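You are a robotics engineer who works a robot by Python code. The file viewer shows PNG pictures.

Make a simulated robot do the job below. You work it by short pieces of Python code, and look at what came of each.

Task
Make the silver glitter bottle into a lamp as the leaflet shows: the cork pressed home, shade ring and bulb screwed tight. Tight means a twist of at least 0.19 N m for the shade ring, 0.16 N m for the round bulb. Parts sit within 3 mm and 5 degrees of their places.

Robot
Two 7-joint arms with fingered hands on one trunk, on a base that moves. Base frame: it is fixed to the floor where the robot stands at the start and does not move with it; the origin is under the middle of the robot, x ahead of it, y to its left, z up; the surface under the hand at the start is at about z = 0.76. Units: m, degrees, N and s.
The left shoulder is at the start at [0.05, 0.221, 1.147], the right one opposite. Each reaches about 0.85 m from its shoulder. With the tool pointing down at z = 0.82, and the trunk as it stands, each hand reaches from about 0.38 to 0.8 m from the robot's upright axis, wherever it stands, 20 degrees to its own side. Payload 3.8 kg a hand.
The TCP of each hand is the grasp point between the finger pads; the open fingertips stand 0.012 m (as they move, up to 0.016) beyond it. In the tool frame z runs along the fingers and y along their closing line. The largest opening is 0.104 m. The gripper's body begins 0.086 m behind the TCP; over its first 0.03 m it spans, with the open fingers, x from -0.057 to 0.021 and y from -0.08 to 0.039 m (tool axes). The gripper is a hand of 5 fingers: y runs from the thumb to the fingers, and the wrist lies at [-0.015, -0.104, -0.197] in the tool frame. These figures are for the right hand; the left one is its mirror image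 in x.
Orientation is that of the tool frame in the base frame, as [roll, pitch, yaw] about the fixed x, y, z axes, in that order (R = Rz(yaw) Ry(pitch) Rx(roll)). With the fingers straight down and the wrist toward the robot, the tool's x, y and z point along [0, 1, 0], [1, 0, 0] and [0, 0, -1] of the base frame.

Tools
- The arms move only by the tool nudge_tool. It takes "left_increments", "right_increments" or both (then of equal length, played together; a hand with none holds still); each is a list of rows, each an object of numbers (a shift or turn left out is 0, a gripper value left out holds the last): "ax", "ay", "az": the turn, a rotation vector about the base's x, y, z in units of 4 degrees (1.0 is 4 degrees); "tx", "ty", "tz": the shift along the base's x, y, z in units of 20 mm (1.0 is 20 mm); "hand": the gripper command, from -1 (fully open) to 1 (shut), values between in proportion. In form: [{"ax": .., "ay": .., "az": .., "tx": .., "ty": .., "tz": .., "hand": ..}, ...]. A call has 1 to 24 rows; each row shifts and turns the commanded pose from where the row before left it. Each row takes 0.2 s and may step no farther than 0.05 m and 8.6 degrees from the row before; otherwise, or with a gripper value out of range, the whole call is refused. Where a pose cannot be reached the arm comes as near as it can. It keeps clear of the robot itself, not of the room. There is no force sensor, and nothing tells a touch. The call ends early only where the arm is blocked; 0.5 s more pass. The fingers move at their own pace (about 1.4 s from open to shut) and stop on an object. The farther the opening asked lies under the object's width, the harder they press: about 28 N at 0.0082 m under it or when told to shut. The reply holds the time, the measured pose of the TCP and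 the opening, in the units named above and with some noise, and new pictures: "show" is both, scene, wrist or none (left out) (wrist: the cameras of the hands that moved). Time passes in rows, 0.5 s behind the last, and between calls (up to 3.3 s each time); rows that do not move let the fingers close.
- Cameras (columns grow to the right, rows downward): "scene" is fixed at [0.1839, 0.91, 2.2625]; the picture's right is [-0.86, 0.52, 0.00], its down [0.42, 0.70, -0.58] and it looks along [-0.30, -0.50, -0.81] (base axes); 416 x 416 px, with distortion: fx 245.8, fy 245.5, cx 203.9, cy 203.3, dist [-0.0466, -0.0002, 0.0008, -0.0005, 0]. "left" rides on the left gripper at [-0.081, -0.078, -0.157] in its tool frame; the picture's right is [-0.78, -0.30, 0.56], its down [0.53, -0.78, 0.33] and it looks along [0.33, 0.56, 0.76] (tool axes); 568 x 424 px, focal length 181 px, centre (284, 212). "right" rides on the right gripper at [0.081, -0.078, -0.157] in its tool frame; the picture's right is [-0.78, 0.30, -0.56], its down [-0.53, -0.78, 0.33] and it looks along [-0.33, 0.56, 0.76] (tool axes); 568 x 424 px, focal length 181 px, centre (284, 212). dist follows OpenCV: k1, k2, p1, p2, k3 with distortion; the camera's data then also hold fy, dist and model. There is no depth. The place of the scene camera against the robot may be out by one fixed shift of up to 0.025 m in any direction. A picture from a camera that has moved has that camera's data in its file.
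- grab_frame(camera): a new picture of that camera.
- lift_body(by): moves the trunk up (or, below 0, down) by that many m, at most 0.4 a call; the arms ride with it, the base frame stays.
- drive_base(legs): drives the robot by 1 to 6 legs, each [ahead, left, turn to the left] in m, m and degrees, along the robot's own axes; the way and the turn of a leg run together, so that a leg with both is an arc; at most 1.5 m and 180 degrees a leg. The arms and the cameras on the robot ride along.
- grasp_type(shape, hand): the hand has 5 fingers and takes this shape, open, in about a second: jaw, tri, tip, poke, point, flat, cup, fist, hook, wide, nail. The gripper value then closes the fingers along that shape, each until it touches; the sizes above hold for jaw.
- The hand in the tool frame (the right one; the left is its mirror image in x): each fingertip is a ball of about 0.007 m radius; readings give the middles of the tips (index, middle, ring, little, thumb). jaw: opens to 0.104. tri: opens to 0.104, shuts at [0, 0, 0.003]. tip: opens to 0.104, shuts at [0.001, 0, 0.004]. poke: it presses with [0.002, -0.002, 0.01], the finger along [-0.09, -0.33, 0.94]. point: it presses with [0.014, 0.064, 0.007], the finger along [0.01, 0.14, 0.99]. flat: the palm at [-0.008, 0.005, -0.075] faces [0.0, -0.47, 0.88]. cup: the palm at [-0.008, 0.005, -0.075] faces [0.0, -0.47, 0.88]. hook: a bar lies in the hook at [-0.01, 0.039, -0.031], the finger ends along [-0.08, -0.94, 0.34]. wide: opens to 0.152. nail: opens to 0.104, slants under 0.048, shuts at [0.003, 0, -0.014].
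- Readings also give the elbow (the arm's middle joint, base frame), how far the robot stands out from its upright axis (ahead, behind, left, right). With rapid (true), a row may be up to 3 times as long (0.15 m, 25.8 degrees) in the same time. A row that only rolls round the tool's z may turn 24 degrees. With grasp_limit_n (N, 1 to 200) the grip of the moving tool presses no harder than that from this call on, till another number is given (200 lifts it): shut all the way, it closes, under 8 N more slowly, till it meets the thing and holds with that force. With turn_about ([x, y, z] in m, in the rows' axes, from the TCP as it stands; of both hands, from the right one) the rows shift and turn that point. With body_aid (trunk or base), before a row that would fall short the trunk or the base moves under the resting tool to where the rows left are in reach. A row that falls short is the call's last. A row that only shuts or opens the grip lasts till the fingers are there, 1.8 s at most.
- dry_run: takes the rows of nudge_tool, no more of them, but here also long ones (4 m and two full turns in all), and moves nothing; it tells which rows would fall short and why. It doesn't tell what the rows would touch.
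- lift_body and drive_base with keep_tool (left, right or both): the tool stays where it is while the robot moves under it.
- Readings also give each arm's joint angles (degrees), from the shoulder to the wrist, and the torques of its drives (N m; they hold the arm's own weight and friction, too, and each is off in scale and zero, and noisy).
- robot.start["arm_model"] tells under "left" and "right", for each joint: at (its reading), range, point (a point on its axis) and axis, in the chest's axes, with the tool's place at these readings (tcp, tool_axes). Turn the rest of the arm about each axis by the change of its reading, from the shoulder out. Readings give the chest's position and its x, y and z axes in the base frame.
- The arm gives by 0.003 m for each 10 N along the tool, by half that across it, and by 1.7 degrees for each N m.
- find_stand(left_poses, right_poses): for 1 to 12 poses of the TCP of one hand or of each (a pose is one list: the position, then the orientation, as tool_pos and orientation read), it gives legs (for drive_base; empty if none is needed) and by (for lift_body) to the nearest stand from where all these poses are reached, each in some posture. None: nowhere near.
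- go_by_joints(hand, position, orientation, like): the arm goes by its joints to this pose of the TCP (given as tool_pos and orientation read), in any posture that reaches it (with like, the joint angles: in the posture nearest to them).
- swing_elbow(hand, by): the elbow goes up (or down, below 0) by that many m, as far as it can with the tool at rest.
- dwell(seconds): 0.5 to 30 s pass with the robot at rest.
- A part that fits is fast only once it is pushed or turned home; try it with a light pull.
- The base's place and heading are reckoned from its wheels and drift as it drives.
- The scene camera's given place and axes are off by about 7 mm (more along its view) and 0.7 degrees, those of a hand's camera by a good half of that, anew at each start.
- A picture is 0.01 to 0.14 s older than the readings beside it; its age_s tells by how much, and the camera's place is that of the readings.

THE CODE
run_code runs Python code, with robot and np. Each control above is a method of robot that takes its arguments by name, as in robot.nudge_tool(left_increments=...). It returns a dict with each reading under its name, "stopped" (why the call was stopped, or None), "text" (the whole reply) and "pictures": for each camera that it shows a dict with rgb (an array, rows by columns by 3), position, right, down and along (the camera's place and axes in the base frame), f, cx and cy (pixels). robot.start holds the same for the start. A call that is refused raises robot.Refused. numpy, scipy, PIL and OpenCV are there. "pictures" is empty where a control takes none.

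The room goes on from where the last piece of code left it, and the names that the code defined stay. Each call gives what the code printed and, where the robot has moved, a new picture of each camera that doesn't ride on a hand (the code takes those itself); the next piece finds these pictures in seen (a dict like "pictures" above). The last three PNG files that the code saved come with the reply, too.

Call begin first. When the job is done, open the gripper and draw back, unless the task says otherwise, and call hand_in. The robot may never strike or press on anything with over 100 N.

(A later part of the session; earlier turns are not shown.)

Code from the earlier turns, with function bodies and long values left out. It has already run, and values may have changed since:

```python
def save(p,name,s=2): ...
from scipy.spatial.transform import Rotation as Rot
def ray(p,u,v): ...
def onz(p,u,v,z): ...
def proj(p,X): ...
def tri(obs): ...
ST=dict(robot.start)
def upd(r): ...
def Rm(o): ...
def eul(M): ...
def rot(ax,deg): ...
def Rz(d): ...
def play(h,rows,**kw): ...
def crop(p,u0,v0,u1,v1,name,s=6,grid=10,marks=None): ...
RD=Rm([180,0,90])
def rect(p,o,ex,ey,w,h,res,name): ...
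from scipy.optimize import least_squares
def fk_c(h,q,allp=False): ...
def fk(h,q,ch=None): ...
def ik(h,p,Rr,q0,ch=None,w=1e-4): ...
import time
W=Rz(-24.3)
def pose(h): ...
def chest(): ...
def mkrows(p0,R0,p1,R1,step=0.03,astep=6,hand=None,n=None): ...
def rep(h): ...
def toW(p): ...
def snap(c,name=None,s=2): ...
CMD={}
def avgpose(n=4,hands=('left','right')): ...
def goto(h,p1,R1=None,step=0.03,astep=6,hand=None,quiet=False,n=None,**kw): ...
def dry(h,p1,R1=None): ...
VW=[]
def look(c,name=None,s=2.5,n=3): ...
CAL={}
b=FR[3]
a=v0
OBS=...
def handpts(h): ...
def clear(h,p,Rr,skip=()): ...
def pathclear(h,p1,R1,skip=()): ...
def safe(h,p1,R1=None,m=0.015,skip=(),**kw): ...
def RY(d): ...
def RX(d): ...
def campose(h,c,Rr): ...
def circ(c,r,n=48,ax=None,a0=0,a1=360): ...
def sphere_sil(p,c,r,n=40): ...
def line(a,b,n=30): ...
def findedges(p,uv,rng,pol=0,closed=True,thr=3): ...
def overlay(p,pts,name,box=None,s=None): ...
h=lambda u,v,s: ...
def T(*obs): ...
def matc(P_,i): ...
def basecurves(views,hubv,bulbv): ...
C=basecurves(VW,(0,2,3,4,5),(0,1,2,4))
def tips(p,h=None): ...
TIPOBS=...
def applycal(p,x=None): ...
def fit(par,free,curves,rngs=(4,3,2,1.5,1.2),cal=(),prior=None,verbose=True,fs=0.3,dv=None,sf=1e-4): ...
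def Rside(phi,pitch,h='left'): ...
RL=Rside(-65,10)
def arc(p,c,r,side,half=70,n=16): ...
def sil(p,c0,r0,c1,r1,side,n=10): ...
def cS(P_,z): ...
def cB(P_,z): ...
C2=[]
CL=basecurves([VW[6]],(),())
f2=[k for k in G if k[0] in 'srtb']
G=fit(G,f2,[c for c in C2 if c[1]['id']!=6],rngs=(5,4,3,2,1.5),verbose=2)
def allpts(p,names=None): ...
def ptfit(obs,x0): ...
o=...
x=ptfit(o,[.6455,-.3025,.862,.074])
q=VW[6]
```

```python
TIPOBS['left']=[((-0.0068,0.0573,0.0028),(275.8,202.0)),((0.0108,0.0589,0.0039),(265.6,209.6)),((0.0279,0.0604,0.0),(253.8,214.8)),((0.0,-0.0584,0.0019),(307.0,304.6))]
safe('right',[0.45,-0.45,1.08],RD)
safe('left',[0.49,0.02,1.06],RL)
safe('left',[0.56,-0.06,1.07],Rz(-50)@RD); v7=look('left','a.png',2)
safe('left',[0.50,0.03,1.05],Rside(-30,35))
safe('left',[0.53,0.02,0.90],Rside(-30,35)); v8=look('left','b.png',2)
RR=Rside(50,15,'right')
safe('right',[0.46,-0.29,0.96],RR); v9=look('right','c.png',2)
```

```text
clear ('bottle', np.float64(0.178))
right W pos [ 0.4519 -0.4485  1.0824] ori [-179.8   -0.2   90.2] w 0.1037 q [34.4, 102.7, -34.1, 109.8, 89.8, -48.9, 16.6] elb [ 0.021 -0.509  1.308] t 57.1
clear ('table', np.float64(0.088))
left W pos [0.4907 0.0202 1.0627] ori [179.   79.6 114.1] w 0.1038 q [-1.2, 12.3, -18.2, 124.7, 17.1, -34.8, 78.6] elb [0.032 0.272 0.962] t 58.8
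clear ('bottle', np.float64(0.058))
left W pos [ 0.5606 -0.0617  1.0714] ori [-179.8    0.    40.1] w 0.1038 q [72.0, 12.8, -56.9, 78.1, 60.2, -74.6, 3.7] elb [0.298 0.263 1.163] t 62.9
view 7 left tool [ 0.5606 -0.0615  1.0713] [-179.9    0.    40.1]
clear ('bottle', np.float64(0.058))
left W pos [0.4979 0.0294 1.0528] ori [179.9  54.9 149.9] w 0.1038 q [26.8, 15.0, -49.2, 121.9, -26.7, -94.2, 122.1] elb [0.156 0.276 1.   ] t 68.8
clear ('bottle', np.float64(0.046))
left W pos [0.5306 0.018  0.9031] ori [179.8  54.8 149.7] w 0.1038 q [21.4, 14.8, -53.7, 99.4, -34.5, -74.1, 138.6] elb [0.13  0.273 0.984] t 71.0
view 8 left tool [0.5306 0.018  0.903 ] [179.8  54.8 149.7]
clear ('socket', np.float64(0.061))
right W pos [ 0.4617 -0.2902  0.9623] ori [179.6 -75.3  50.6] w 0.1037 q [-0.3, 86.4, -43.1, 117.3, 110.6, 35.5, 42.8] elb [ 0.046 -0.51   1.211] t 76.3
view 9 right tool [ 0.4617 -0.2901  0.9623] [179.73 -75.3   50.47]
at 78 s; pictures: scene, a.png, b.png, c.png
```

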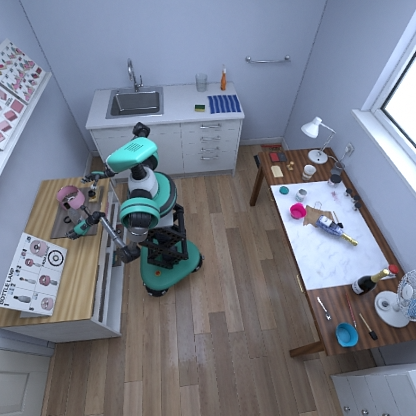

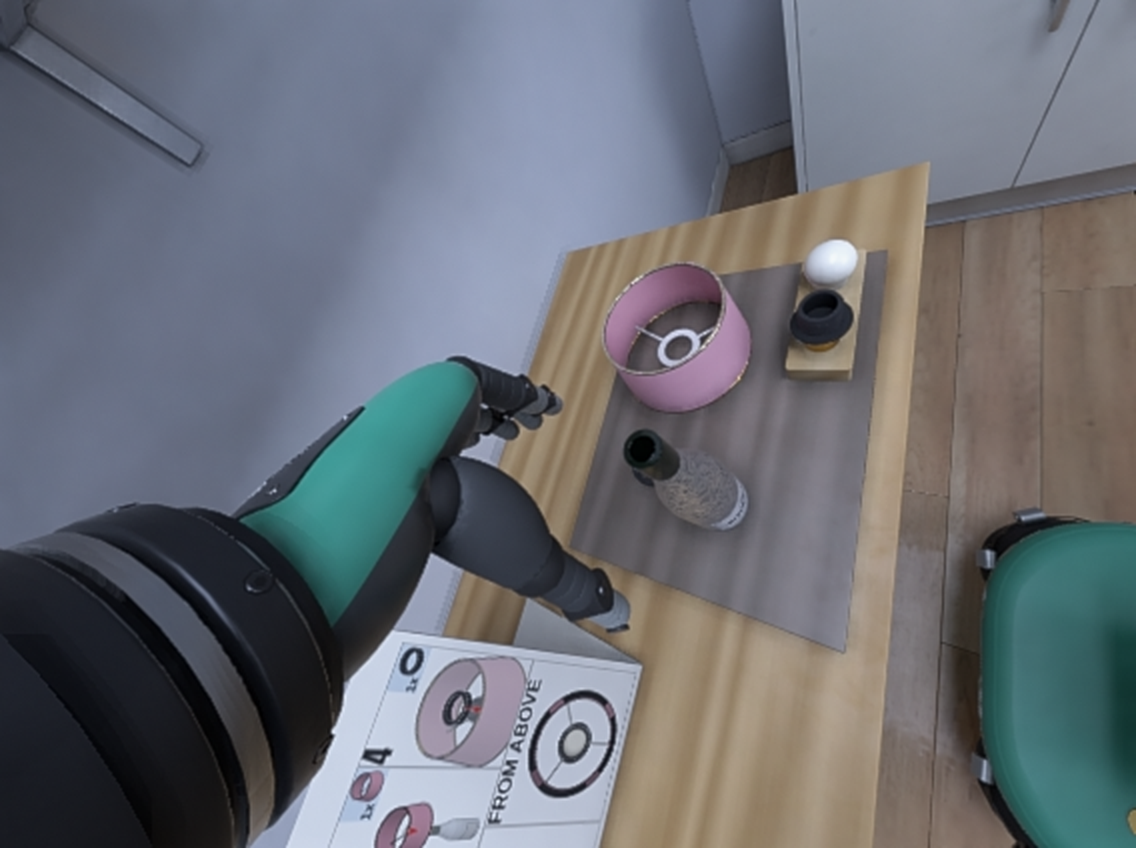

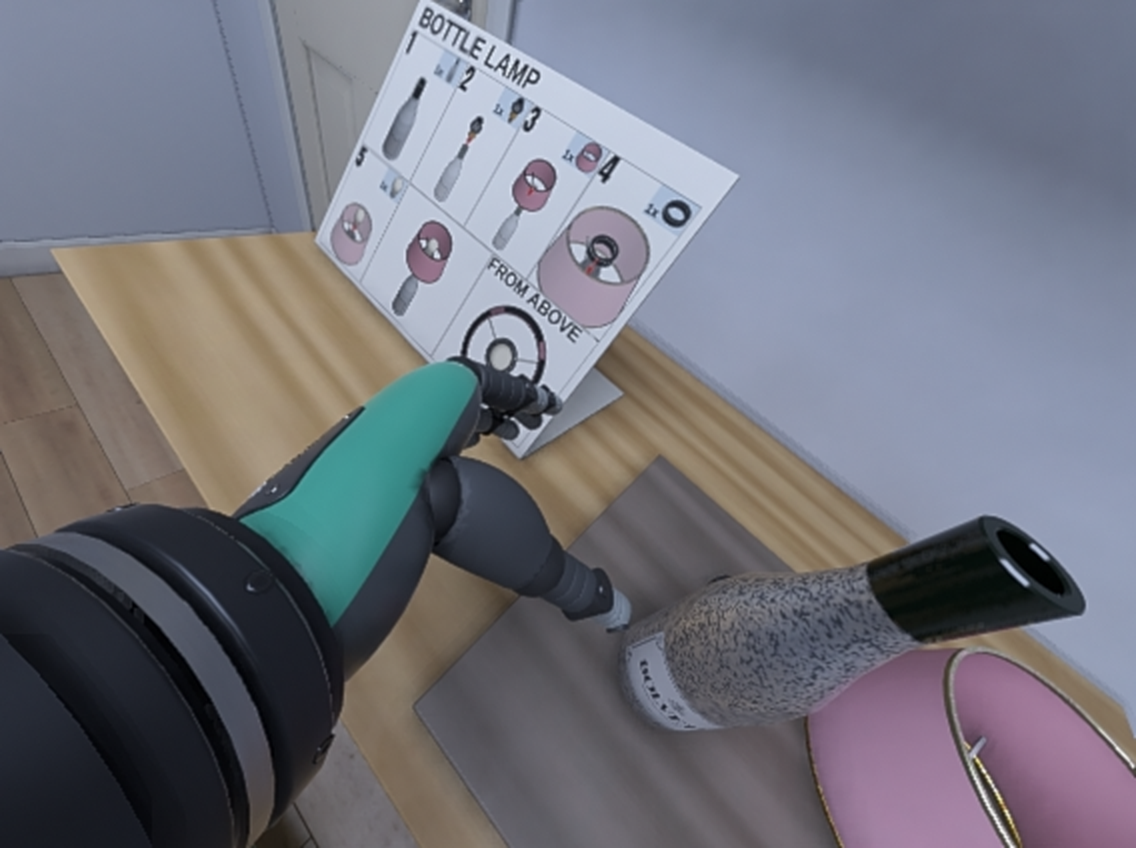

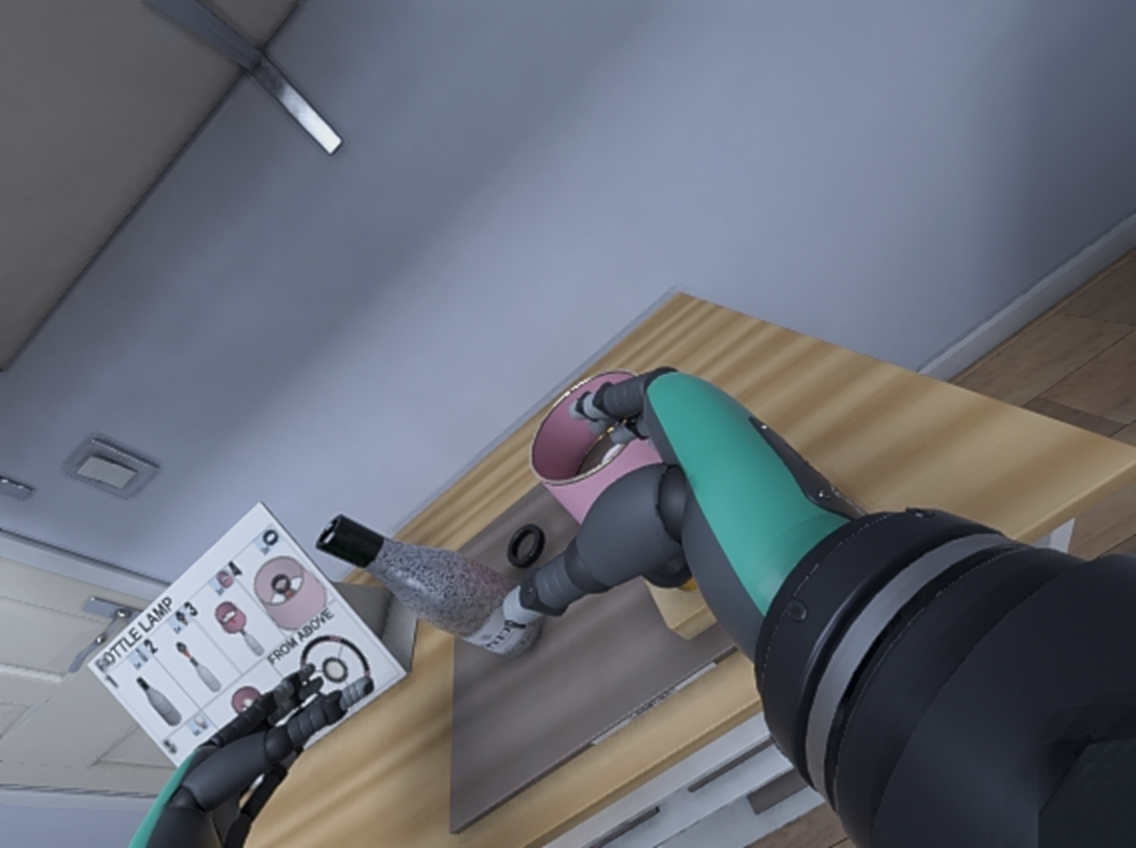

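```python
CL=basecurves([VW[6],VW[7],VW[8],VW[9]],(7,),(7,))
for i in (7,8,9):
    for s_ in (1,-1):
        CL.append(('neck',VW[i],lambda P_,p,s_=s_:sil(p,cB(P_,P_['bz']-.03),P_['bro'],cB(P_,P_['bz']-.003),P_['bro'],s_,8),0,False))
    CL.append(('tfar',VW[i],lambda P_,p:arc(p,[P_['tx'],P_['ty'],P_['tz']],P_['tr'],'far',80,24),0,False))
for i in (2,6,7,8,9):
    CL.append(('bfar',VW[i],lambda P_,p:arc(p,cB(P_,P_['bz']),P_['bro'],'far' if p['position'][2]>1.0 else 'near',75),0,False))
CL.append(('rfar',VW[9],lambda P_,p:arc(p,[P_['rx'],P_['ry'],P_['rz']],P_['rro'],'far',80),0,False))
CL.append(('rnear',VW[9],lambda P_,p:arc(p,[P_['rx'],P_['ry'],P_['mz']],P_['rro'],'near',80),0,False))
CL.append(('sin',VW[7],lambda P_,p:circ(cS(P_,'sz'),P_['sri'],24),1,True))
CL.append(('sfl',VW[7],lambda P_,p:arc(p,cS(P_,'sfz'),P_['sfr'],'near',90),0,False))
t0=time.time()
G=fit(G,[],CL+[c for c in C2 if c[1]['id']==6],rngs=(5,3,2),cal=('left',),dv=(0.0007,0.1),sf=0.003)
print(time.time()-t0)
fa=[k for k in G if k!='bri']
G=fit(G,fa,C+C2+CL,rngs=(2.5,1.5),cal=('right','left'),dv=(0.0007,0.1),sf=0.003)
print(time.time()-t0)
```

```text
all med 0.275 {} {'left': array([ 0.0005,  0.0001,  0.0016, -0.0025,  0.0046,  0.0024,  0.0039])}
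dv 6 [-0.1 -1.1  0.5] [0.1  0.08 0.12]
dv 7 [-1.1 -2.  -0.8] [-0.09  0.13 -0.  ]
dv 8 [-0.5 -1.5 -0.7] [-0.05  0.04 -0.11]
dv 9 [-1.1 -1.7 -0.8] [-0.26  0.23  0.01]
dv 2 [0.2 0.3 1.3] [ 0.11  0.02 -0.02]
4.619583368301392
all med 0.162 {'m0x': 0.4301, 'm0y': -0.432, 'm1x': 0.432, 'm1y': 0.0047, 'm2x': 0.7506, 'm2y': 0.0032, 'm3x': 0.747, 'm3y': -0.4338, 'mz': 0.7721, 'hx': 0.6453, 'hy': -0.3018, 'hz': 0.7935, 'hri': 0.0198, 'hro': 0.0292, 'ux': 0.4803, 'uy': -0.3769, 'uz': 0.8297, 'ur': 0.0232, 'rx': 0.6494, 'ry': -0.1339, 'rz': 0.7843, 'rri': 0.0203, 'rro': 0.0278, 'sx': 0.4807, 'sy': -0.3012, 'sz': 0.8654, 'sri': 0.0141, 'sro': 0.019, 'sfz': 0.8357, 'sfr': 0.0267, 'sbz': 0.8023, 'sbr': 0.0165, 'tx': 0.6449, 'ty': -0.3018, 'tz': 0.872, 'tr': 0.0748, 'tbr': 0.0879, 'bx': 0.5611, 'by': -0.105, 'bz': 1.0006, 'bro': 0.0144, 'bbr': 0.0338} {'right': array([ 0.0008, -0.0023, -0.008 ,  0.0015,  0.0013, -0.0025, -0.001 ]), 'left': array([-0.0002,  0.0006,  0.0019,  0.0003,  0.0066,  0.0023,  0.001 ])}
dv 0 [0.6 0.9 0.5] [ 0.08 -0.12  0.06]
dv 1 [-0.9  1.4 -1.5] [ 0.02 -0.05  0.06]
dv 2 [1.  0.3 0.6] [ 0.01  0.03 -0.05]
dv 3 [ 0.7 -0.5  1.2] [ 0.14 -0.02 -0.02]
dv 4 [-1.  -0.4 -0.1] [-0.14  0.14 -0.03]
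dv 5 [ 0.7 -0.1  0.9] [-0.04 -0.04  0.07]
dv 6 [0.1 0.3 0.2] [-0.02  0.03  0.02]
dv 7 [-0.8 -0.8 -0.6] [-0.06 -0.01 -0.01]
dv 8 [ 0.4 -0.7 -0.3] [-0.03  0.02 -0.08]
dv 9 [-0.9 -0.4 -0.9] [-0.07  0.08  0.01]
33.98765826225281
at 78 s; pictures: none, as the robot has not moved
```

```python
OBS.update(bottle=(0.561,-0.105,0.035,1.001),shade=(0.645,-0.302,0.088,0.873),socket=(0.4807,-0.3012,0.028,0.866),bulb=(0.4803,-0.377,0.024,0.853),ring=(0.6494,-0.134,0.028,0.785))
safe('left',[0.47,0.03,0.92],RL)
safe('right',[0.47,-0.30,1.0],RD)
def grip(h,val,limit=None,n=1):
    kw={} if limit is None else dict(grasp_limit_n=limit)
    r=upd(robot.nudge_tool(**{h+'_increments':[{'hand':float(val)}]+[{}]*(n-1)},**kw))
    if r['stopped']: print('STOPPED',r['stopped'])
    print(h,'w',ST[h+'_width'],'tips',ST[h+'_fingertips']); return r
def hv(w): return 1-2*w/0.104
for sh in ('tri','tip','nail','jaw'):
    upd(robot.grasp_type(shape=sh,hand='right')); print(sh,ST['right_width'],ST['right_fingertips'])
    for w in (0.07,0.056,0.038): grip('right',hv(w))
```

```text
clear ('bottle', np.float64(0.049))
left W pos [0.4709 0.0278 0.9229] ori [178.4  79.8 113.4] w 0.1038 q [-0.2, 31.3, -35.6, 107.6, -47.1, -11.9, 155.0] elb [0.033 0.36  0.993] t 80.0
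Traceback (most recent call last):
  File "code25", line 4, in <module>
    safe('right',[0.47,-0.30,1.0],RD)
    ~~~~^^^^^^^^^^^^^^^^^^^^^^^^^^^^^
  File "code12", line 35, in safe
    assert tx.startswith('every row'),tx
           ~~~~~~~~~~~~~^^^^^^^^^^^^^
AssertionError: right hand would fall short: row 10, 11 (row 10: joint 2, 5 at its end (1 is at the shoulder); short by 0.003 m and 6.0 degrees; another posture of the arm reaches the last pose; with body_aid the robot looks for a place from which the rows are in reach)
right fingertips at the last pose, as now bent (base frame): [[0.363, -0.486, 0.998], [0.357, -0.502, 0.997], [0.35, -0.518, 1.001], [0.342, -0.531, 1.02], [0.254, -0.444, 0.999]]
at 80 s; pictures: scene
```

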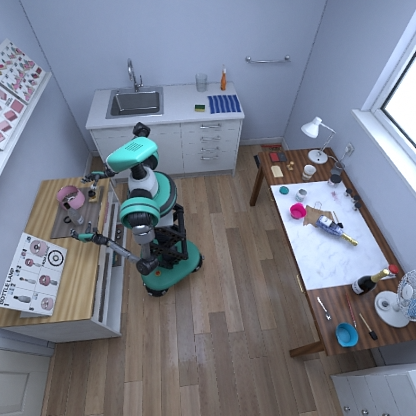

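```python
def byjoints(h,p,Rr,like=None):
    kw={} if like is None else dict(like=[float(a) for a in like])
    r=upd(robot.go_by_joints(hand=h,position=[float(a) for a in W@np.array(p)],orientation=[float(a) for a in eul(W@Rr)],**kw))
    if r['stopped']: print('STOPPED',r['stopped'])
    CMD[h]=(np.array(p,float),Rr); rep(h); return r
safe('right',[0.44,-0.36,1.10],RR)
byjoints('right',[0.47,-0.38,1.08],RD,[30,55,-15,110,50,-85,30])
safe('right',[0.48,-0.30,1.0],RD)
def grip(h,val,limit=None,n=1):
    kw={} if limit is None else dict(grasp_limit_n=limit)
    r=upd(robot.nudge_tool(**{h+'_increments':[{'hand':float(val)}]+[{'tx':0.}]*(n-1)},**kw))
    if r['stopped']: print('STOPPED',r['stopped'])
    print(h,'w',ST[h+'_width'],'tips',ST[h+'_fingertips']); return r
def hv(w): return 1-2*w/0.104
for sh in ('tri','tip','nail','jaw'):
    upd(robot.grasp_type(shape=sh,hand='right')); print(sh,ST['right_width'],ST['right_fingertips'])
    for w in (0.07,0.056,0.038): grip('right',hv(w))
```

```text
clear ('socket', np.float64(0.051))
right W pos [ 0.4438 -0.3611  1.1017] ori [180.  -75.2  50.2] w 0.1037 q [8.9, 122.3, -49.8, 127.5, 105.4, 39.6, 75.4] elb [ 0.034 -0.479  1.39 ] t 81.8
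right W pos [ 0.4701 -0.3798  1.0792] ori [-179.9    0.    90.3] w 0.1037 q [13.6, 70.7, 3.5, 115.0, 63.7, -77.1, 23.1] elb [ 0.07  -0.495  1.164] t 84.7
clear ('shade', np.float64(0.114))
right W pos [ 0.4789 -0.2995  1.0007] ori [-179.9    0.    90.3] w 0.1037 q [19.1, 60.4, -14.6, 118.9, 46.3, -75.4, 33.4] elb [ 0.091 -0.472  1.118] t 86.1
tri 0.102 [[0.0083, 0.0582, 0.0036], [-0.0091, 0.0585, 0.0044], [-0.0245, -0.0077, -0.0521], [-0.0365, -0.0095, -0.057], [0.0005, -0.0588, 0.0016]]
right w 0.0687 tips [[0.01, 0.0418, 0.004], [-0.0093, 0.0411, 0.0033], [-0.0244, -0.0072, -0.055], [-0.0366, -0.0082, -0.0619], [-0.0004, -0.0423, 0.0029]]
right w 0.0539 tips [[0.0089, 0.034, 0.0041], [-0.0087, 0.0349, 0.005], [-0.0244, -0.0072, -0.055], [-0.0366, -0.0082, -0.0619], [-0.0008, -0.035, 0.0037]]
right w 0.0353 tips [[0.0088, 0.0234, 0.0033], [-0.0086, 0.0226, 0.0028], [-0.0253, -0.007, -0.0556], [-0.0372, -0.008, -0.062], [0.0003, -0.0204, 0.0012]]
tip 0.1037 [[0.0011, 0.0579, 0.002], [-0.0093, -0.0043, -0.0449], [-0.0253, -0.007, -0.0556], [-0.0372, -0.008, -0.062], [0.0001, -0.0594, 0.0013]]
right w 0.0696 tips [[-0.0003, 0.0418, 0.0039], [-0.0093, -0.0044, -0.0472], [-0.0253, -0.007, -0.0556], [-0.0372, -0.008, -0.062], [-0.0003, -0.0428, 0.003]]
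right w 0.0539 tips [[0.0005, 0.0347, 0.0049], [-0.0093, -0.0044, -0.0472], [-0.0256, -0.0069, -0.0554], [-0.0357, -0.0072, -0.0616], [0.0005, -0.0358, 0.0024]]
right w 0.0348 tips [[0.001, 0.0253, 0.0043], [-0.0093, -0.0044, -0.0472], [-0.0256, -0.0069, -0.0554], [-0.0367, -0.0082, -0.0617], [0.0001, -0.026, 0.0028]]
nail 0.0988 [[0.0012, 0.059, 0.0021], [-0.0093, -0.0044, -0.0472], [-0.0256, -0.0069, -0.0554], [-0.0358, -0.0073, -0.0614], [-0.0001, -0.0589, 0.0018]]
right w 0.0704 tips [[0.0006, 0.042, 0.0037], [-0.0093, -0.0044, -0.0472], [-0.0256, -0.0069, -0.0554], [-0.0358, -0.0073, -0.0614], [-0.0008, -0.0438, 0.0016]]
right w 0.0565 tips [[0.0013, 0.0298, -0.0073], [-0.0093, -0.0036, -0.0489], [-0.0251, -0.0071, -0.057], [-0.0357, -0.0082, -0.063], [0.0002, -0.0308, -0.0079]]
right w 0.0372 tips [[0.0023, 0.0248, -0.0151], [-0.0092, -0.0038, -0.0467], [-0.0256, -0.0064, -0.056], [-0.0358, -0.008, -0.0617], [0.0011, -0.0255, -0.0147]]
jaw 0.094 [[0.0059, 0.0561, 0.0031], [-0.0109, 0.0513, 0.0038], [-0.0274, 0.0528, 0.0019], [-0.0437, 0.0469, -0.0144], [0.0009, -0.0585, 0.0017]]
right w 0.0708 tips [[0.0059, 0.0419, 0.0038], [-0.0112, 0.0425, 0.0041], [-0.0271, 0.0433, -0.0001], [-0.0433, 0.0445, -0.0128], [-0.0001, -0.0425, 0.0029]]
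right w 0.0552 tips [[0.0059, 0.0351, 0.004], [-0.011, 0.0351, 0.0038], [-0.0273, 0.0362, 0.0001], [-0.0417, 0.038, -0.0122], [-0.0002, -0.0351, 0.0035]]
right w 0.0385 tips [[0.0056, 0.0253, 0.0032], [-0.0109, 0.0257, 0.0046], [-0.0272, 0.0259, -0.0007], [-0.0425, 0.0287, -0.0128], [0.0008, -0.026, 0.0029]]
at 105 s; pictures: scene
```

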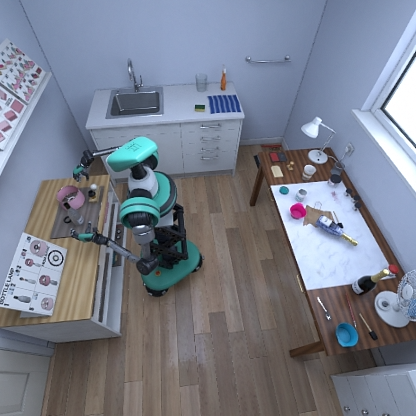

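```python
def settle(h,p,Rr,it=3,tol=0.0003,atol=0.15):
    p=np.array(p,float)
    for i in range(it):
        upd(robot.dwell(seconds=0.5)); m,M=pose(h)
        e=p-m; rv=Rot.from_matrix(Rr@M.T).as_rotvec()
        if np.linalg.norm(e)<tol and np.degrees(np.linalg.norm(rv))<atol: break
        assert np.linalg.norm(e)<0.006
        play(h,mkrows(m,M,p,Rr,n=1))
    CMD[h]=(p,Rr); rep(h)
upd(robot.grasp_type(shape='tri',hand='right')); grip('right',hv(0.066))
SK=np.array([G['sx'],G['sy'],0])
goto('right',SK+[-0.0008,0,0.895],RD); settle('right',SK+[-0.0008,0,0.895],RD)
safe('left',[0.46,-0.08,0.89],Rside(-95,10))
a=look('right'); b=look('left')
def sockpts(p,c,P_=None):
    P_=P_ or G; c=np.array(c) # c: top centre
    return [circ(c,P_['sri'],24),circ(c,P_['sro'],24),circ(c+[0,0,P_['sfz']-P_['sz']],P_['sfr'],36),circ(c+[0,0,P_['sbz']-P_['sz']],P_['sbr'],24)]
for p,nm in ((a,'a.png'),(b,'b.png')):
    t_,R_=a['tool']; tp=t_+np.array(ST['right_fingertips'])@R_.T
    overlay(p,sockpts(p,cS(G,'sz'))+[sphere_sil(p,c,0.007,16) for c in tp[[0,1,4]]],nm)
```

```text
right w 0.0649 tips [[0.0097, 0.0398, 0.0043], [-0.009, 0.0407, 0.004], [-0.025, -0.0078, -0.0552], [-0.0358, -0.0087, -0.0619], [0.0007, -0.0405, 0.0029]]
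right W pos [ 0.4803 -0.3015  0.8952] ori [-179.9    0.    90.3] w 0.0653 q [10.6, 55.9, -19.5, 111.9, 36.1, -62.2, 33.1] elb [ 0.076 -0.455  1.085] t 108.3
right W pos [ 0.4812 -0.3018  0.8968] ori [-179.9    0.4   89.8] w 0.0653 q [11.1, 55.4, -19.9, 112.0, 35.1, -63.1, 33.8] elb [ 0.081 -0.456  1.083] t 111.3
Traceback (most recent call last):
  File "code27", line 14, in <module>
    safe('left',[0.46,-0.08,0.89],Rside(-95,10))
    ~~~~^^^^^^^^^^^^^^^^^^^^^^^^^^^^^^^^^^^^^^^^
  File "code12", line 30, in safe
    assert c[1]>m, c
           ^^^^^^
AssertionError: ('bottle', np.float64(0.0))
at 111 s; pictures: scene
```

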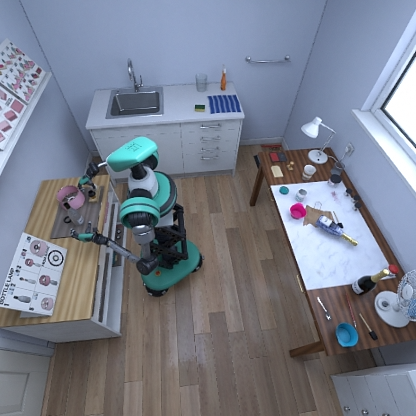

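```python
safe('left',[0.43,-0.06,0.89],Rside(-85,10))
a=look('right',n=2); b=look('left',n=2)
def sockpts(p,c,P_=None):
    P_=P_ or G; c=np.array(c) # c: top centre
    return [circ(c,P_['sri'],24),circ(c,P_['sro'],24),circ(c+[0,0,P_['sfz']-P_['sz']],P_['sfr'],36),circ(c+[0,0,P_['sbz']-P_['sz']],P_['sbr'],24)]
def showsock(a,b,c):
  for p,nm in ((a,'a.png'),(b,'b.png')):
    t_,R_=a['tool']; tp=t_+np.array(ST['right_fingertips'])@R_.T
    overlay(p,sockpts(p,c)+[sphere_sil(p,c_,0.007,16) for c_ in tp[[0,1,4]]],nm)
showsock(a,b,cS(G,'sz')); save(b,'c.png',2)
```

```text
clear ('bottle', np.float64(0.04))
left W pos [ 0.4299 -0.0627  0.8933] ori [177.5  79.8  92.2] w 0.1038 q [10.0, 28.7, -47.8, 97.3, -43.3, 2.6, 151.1] elb [0.075 0.341 0.992] t 112.5
view 10 right tool [ 0.481  -0.3018  0.8964] [-179.85    0.4    89.8 ]
view 11 left tool [ 0.4302 -0.0625  0.8933] [178.2  79.6  93. ]
at 114 s; pictures: scene, a.png, b.png, c.png
```

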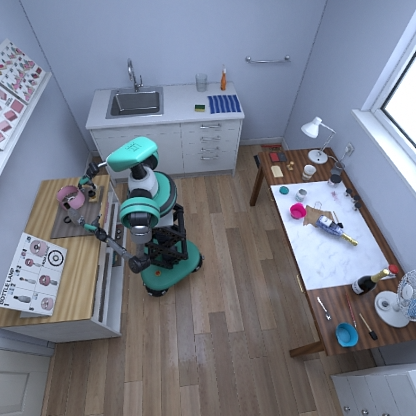

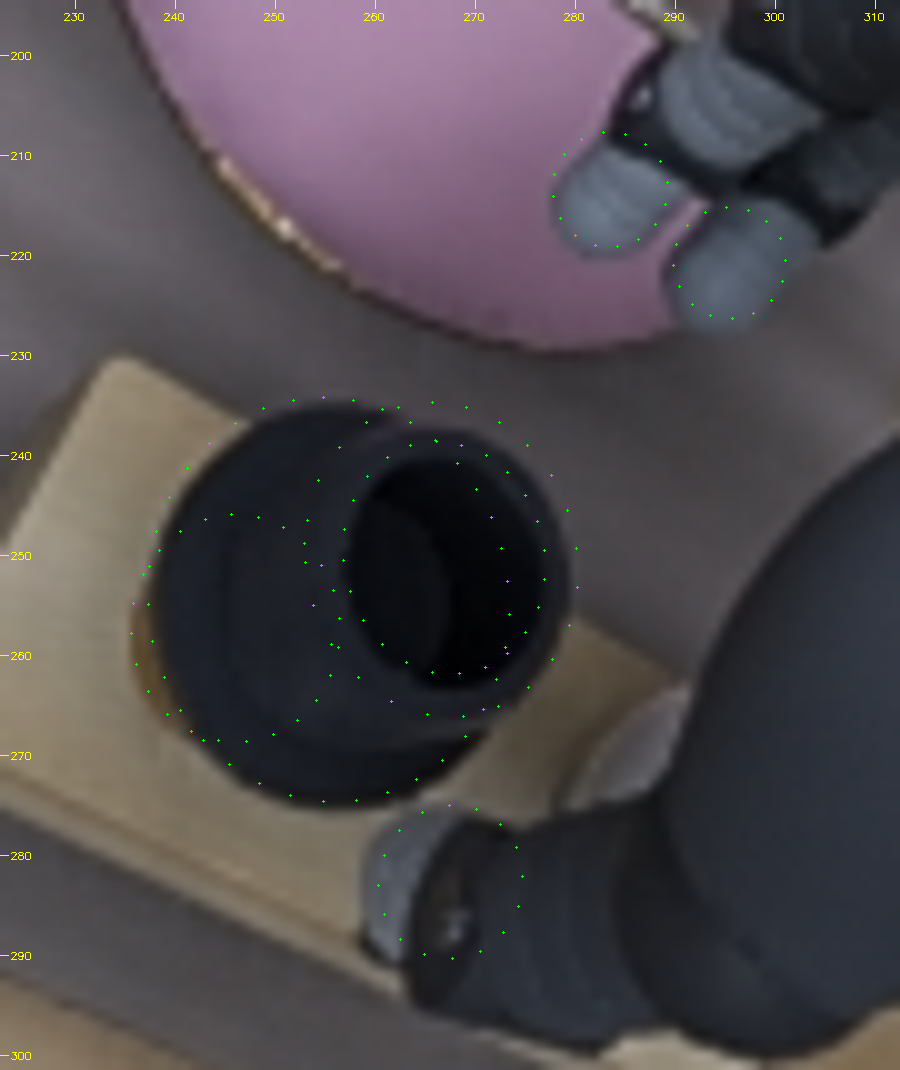

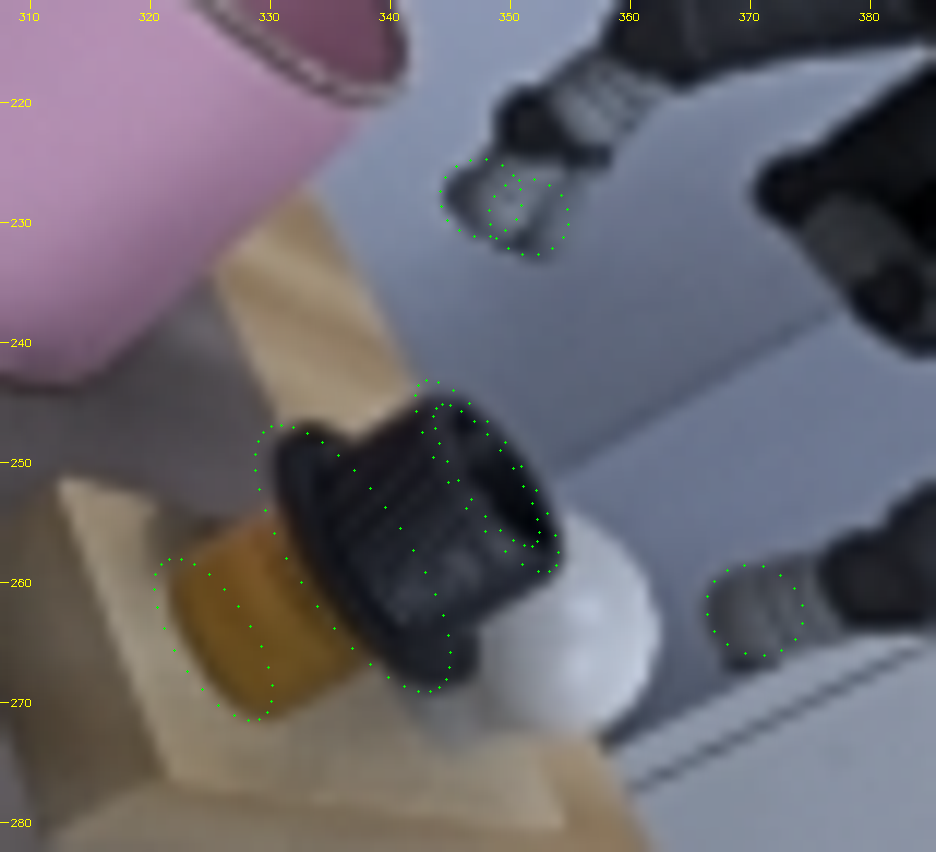

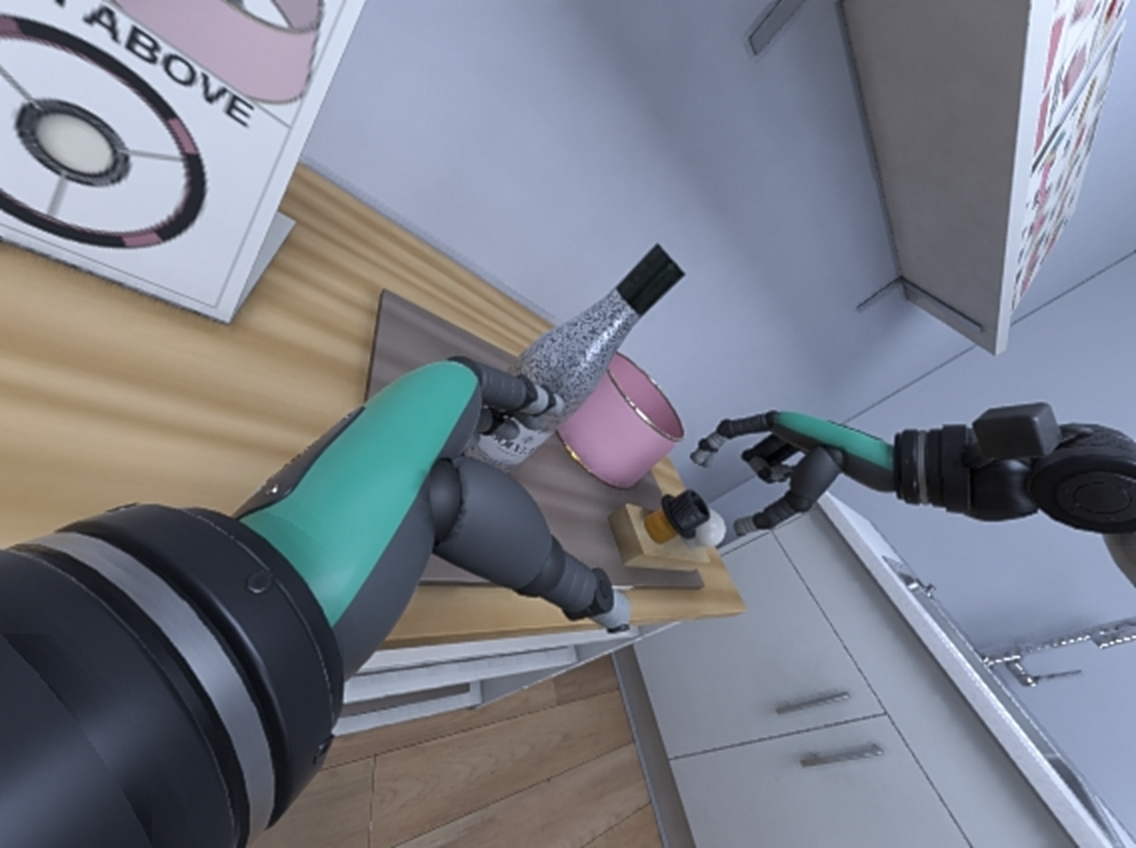

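```python
def tq(h): return np.array(ST[h+'_joint torques'])
goto('right',[0.4780,-0.3008,0.8520],RD,step=0.012)
print(tq('right'))
grip('right',hv(0.046))
grip('right',1,limit=6,n=4); rep('right'); print(tq('right'))
grip('right',1,limit=28,n=3); rep('right'); print(tq('right'))
a=look('right',n=2); b=look('left',n=2)
showsock(a,b,[0.4795,G['sy'],G['sz']])
```

```text
right W pos [ 0.4782 -0.3004  0.853 ] ori [-179.8    0.4   89.8] w 0.0653 q [8.9, 52.6, -22.2, 107.7, 30.8, -58.0, 33.6] elb [ 0.075 -0.448  1.068] t 115.8
[12.91  9.13  7.53  5.27 -0.4   0.56 -0.16]
right w 0.0451 tips [[0.0089, 0.0298, 0.0038], [-0.0088, 0.0287, 0.0045], [-0.025, -0.0078, -0.0552], [-0.0358, -0.0087, -0.0619], [-0.0005, -0.03, 0.0034]]
right w 0.0319 tips [[0.0079, 0.0224, 0.0044], [-0.0089, 0.0239, 0.0037], [-0.0243, -0.0065, -0.0619], [-0.0355, -0.0075, -0.0687], [0.0008, -0.024, 0.003]]
right W pos [ 0.4788 -0.3003  0.8513] ori [-179.8    0.2   89.7] w 0.0319 q [9.0, 52.5, -22.2, 107.7, 30.8, -57.9, 33.6] elb [ 0.075 -0.448  1.068] t 118.8
[11.46  9.95  7.37  5.49 -0.28  0.45 -0.15]
right w 0.0276 tips [[0.0096, 0.0215, 0.0033], [-0.008, 0.0224, 0.0045], [-0.0254, -0.0039, -0.0646], [-0.0365, -0.0068, -0.0699], [0.0, -0.0225, 0.0033]]
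right W pos [ 0.4785 -0.3005  0.851 ] ori [-179.8    0.4   89.7] w 0.0276 q [9.0, 52.5, -22.2, 107.7, 30.8, -58.0, 33.6] elb [ 0.075 -0.448  1.068] t 119.7
[12.92  9.66  7.7   5.71 -0.31  0.58 -0.15]
view 12 right tool [ 0.4786 -0.3005  0.8511] [-179.9    0.4   89.7]
view 13 left tool [ 0.4302 -0.0624  0.8933] [178.2  79.6  93. ]
at 122 s; pictures: scene, a.png, b.png
```

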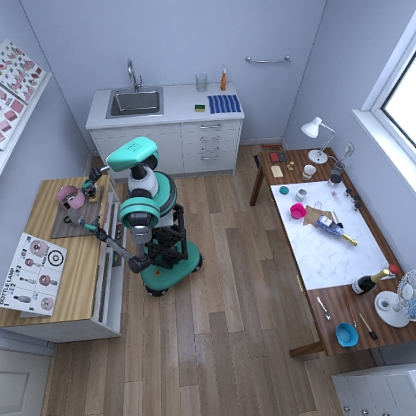

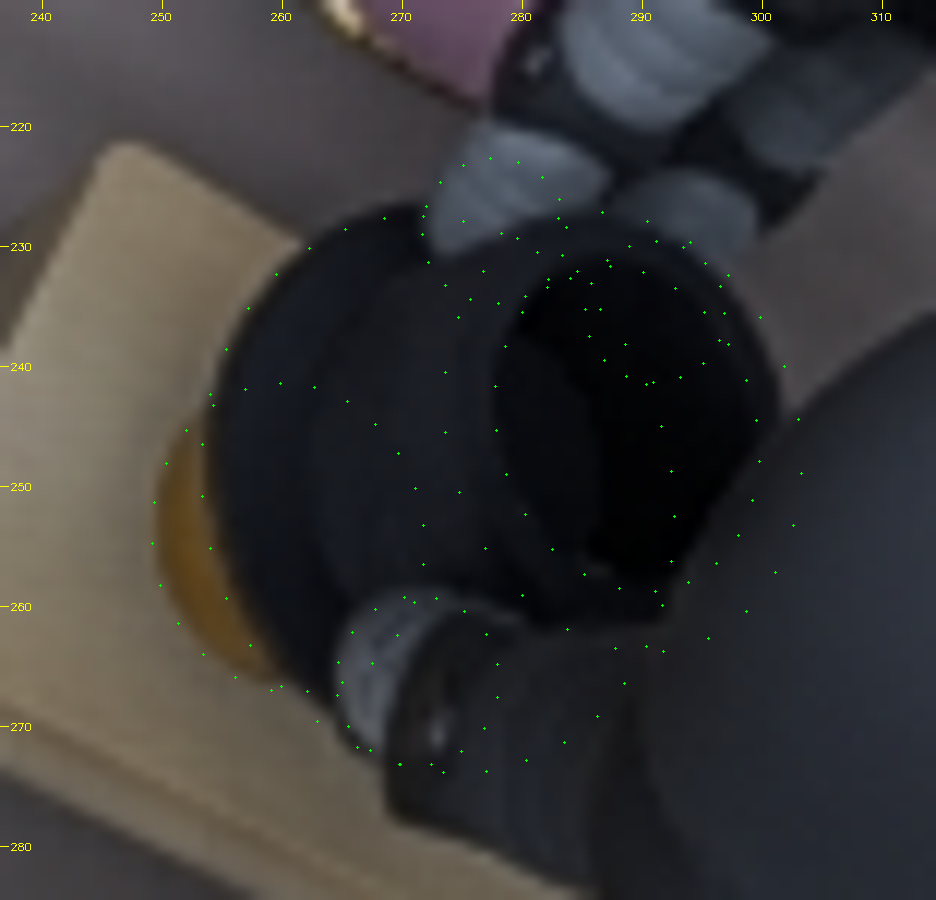

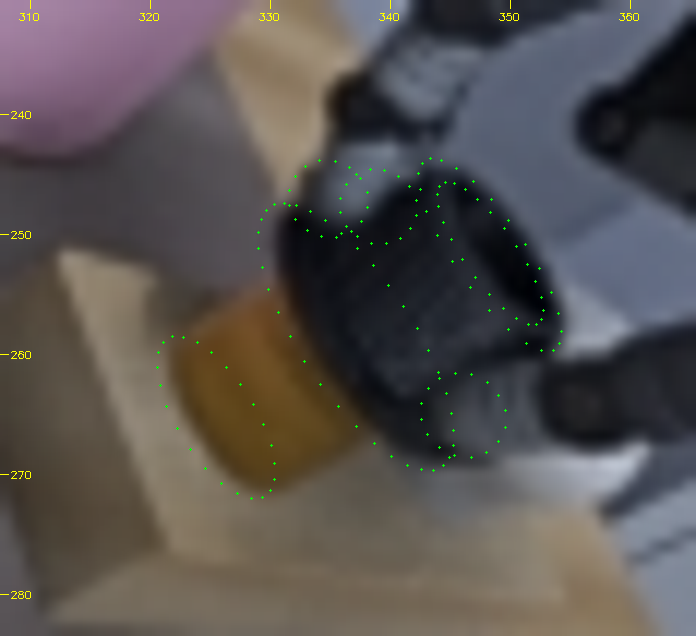

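```python
goto('right',CMD['right'][0]+[0,0,0.012],step=0.003); print(tq('right'))
b=look('left',n=1); crop(b,300,215,390,295,'a.png',s=9)
goto('right',CMD['right'][0]+[0,0,0.04],step=0.006); print(tq('right'))
b=look('left',n=2); crop(b,300,200,410,295,'b.png',s=9)
a=look('right',n=2); crop(a,225,205,325,300,'c.png',s=9)
```

```text
right W pos [ 0.4791 -0.3006  0.8646] ori [-179.9    0.4   89.7] w 0.0267 q [9.4, 53.3, -21.5, 109.0, 31.9, -59.4, 33.6] elb [ 0.074 -0.449  1.075] t 123.0
[13.46 10.06  8.15  5.81 -0.29  0.53 -0.15]
view 14 left tool [ 0.4302 -0.0625  0.8933] [178.2  79.6  93. ]
right W pos [ 0.4779 -0.3008  0.9034] ori [-179.9    0.4   89.7] w 0.0264 q [10.8, 56.0, -18.9, 113.2, 35.7, -64.1, 33.9] elb [ 0.081 -0.453  1.088] t 125.3
[13.33  9.66  8.2   4.93 -0.34  0.57 -0.18]
view 15 left tool [ 0.4302 -0.0625  0.8933] [178.2  79.6  93. ]
view 16 right tool [ 0.4782 -0.301   0.9052] [-179.8    0.4   89.7]
at 127 s; pictures: scene, a.png, b.png, c.png
```

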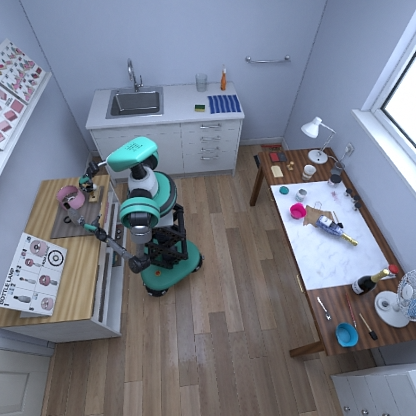

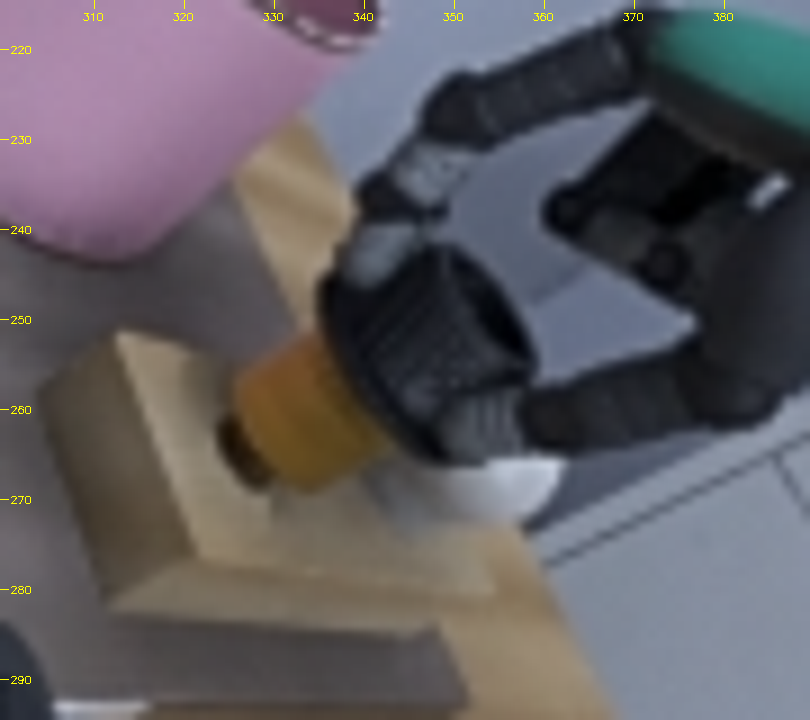

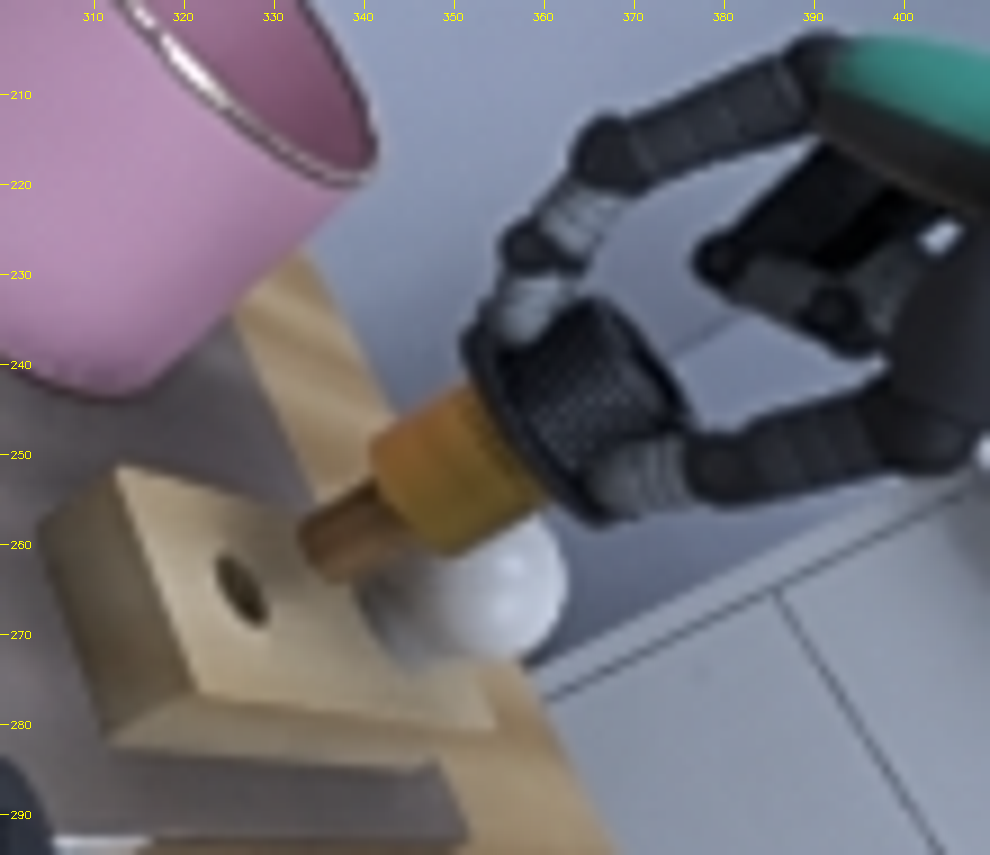

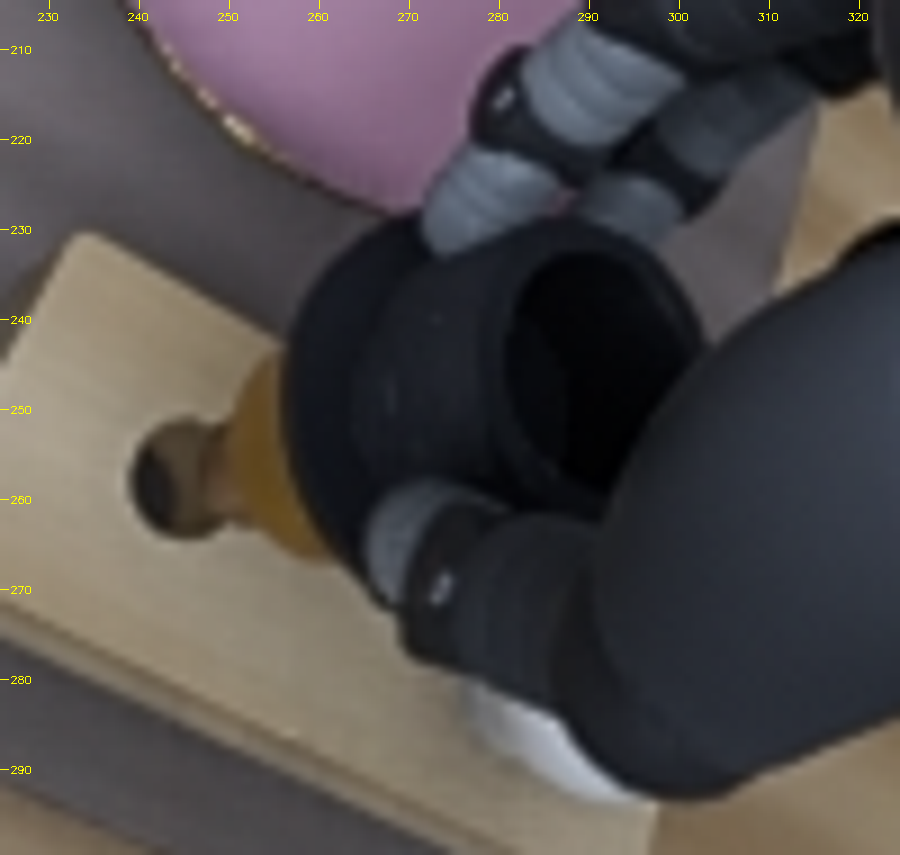

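```python
goto('right',[0.49,-0.29,1.10],RD,step=0.02)
BT=np.array([0.5608,-0.1052,0])
RL=Rside(-58,10)
upd(robot.grasp_type(shape='tri',hand='left')); print(ST['left_fingertips'])
pg=BT+[0,0,0.852]-0.002*RL[:,2]
safe('left',[0.46,0.02,0.89],RL)
safe('left',pg-0.085*RL[:,2],RL,m=0.01)
dry('left',pg,RL)
b=look('left',n=2)
def botpts(p,c=None):
    c=BT if c is None else c
    return [circ(c+[0,0,G['bz']],G['bro'],24)]+[sil(p,c+[0,0,z0],r,c+[0,0,z1],r,s_) for s_ in (1,-1) for z0,z1,r in ((.78,.88,G['bbr']),(.965,1.0,G['bro']))]
overlay(b,botpts(b),'a.png',box=(220,130,470,340))
print(pose('left')[0]-CMD['left'][0])
```

```text
right W pos [ 0.4895 -0.2915  1.1   ] ori [-179.8    0.4   89.7] w 0.0254 q [37.7, 55.7, -16.0, 117.8, 51.2, -92.3, 31.8] elb [ 0.149 -0.455  1.129] t 129.7
[[-0.0089, 0.0584, 0.0031], [0.0092, 0.0597, 0.0041], [0.026, -0.0065, -0.0514], [0.0363, -0.0086, -0.0574], [0.0, -0.0584, 0.0019]]
clear ('bottle', np.float64(0.04))
left W pos [0.4584 0.0173 0.8951] ori [177.9  79.6 119.9] w 0.1022 q [-11.7, 13.2, -25.2, 104.5, -52.5, -7.6, 142.0] elb [-0.021  0.275  0.968] t 132.1
clear ('table', np.float64(0.055))
left W pos [ 0.517  -0.0358  0.87  ] ori [178.1  79.7 120. ] w 0.1022 q [-2.0, -1.9, -22.3, 86.7, -57.3, -2.0, 137.5] elb [0.024 0.202 0.961] t 133.3
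left hand would fall short: row 2, 3 (row 2: joint 7 at its end (1 is at the shoulder); short by 0.025 m and 0.0 degrees; another posture of the arm reaches the last pose; with body_aid the robot looks for a place from which the rows are in reach)
view 17 left tool [ 0.5171 -0.0358  0.87  ] [177.85  79.65 119.8 ]
[ 0.0016 -0.0033  0.0028]
at 134 s; pictures: scene, a.png
```

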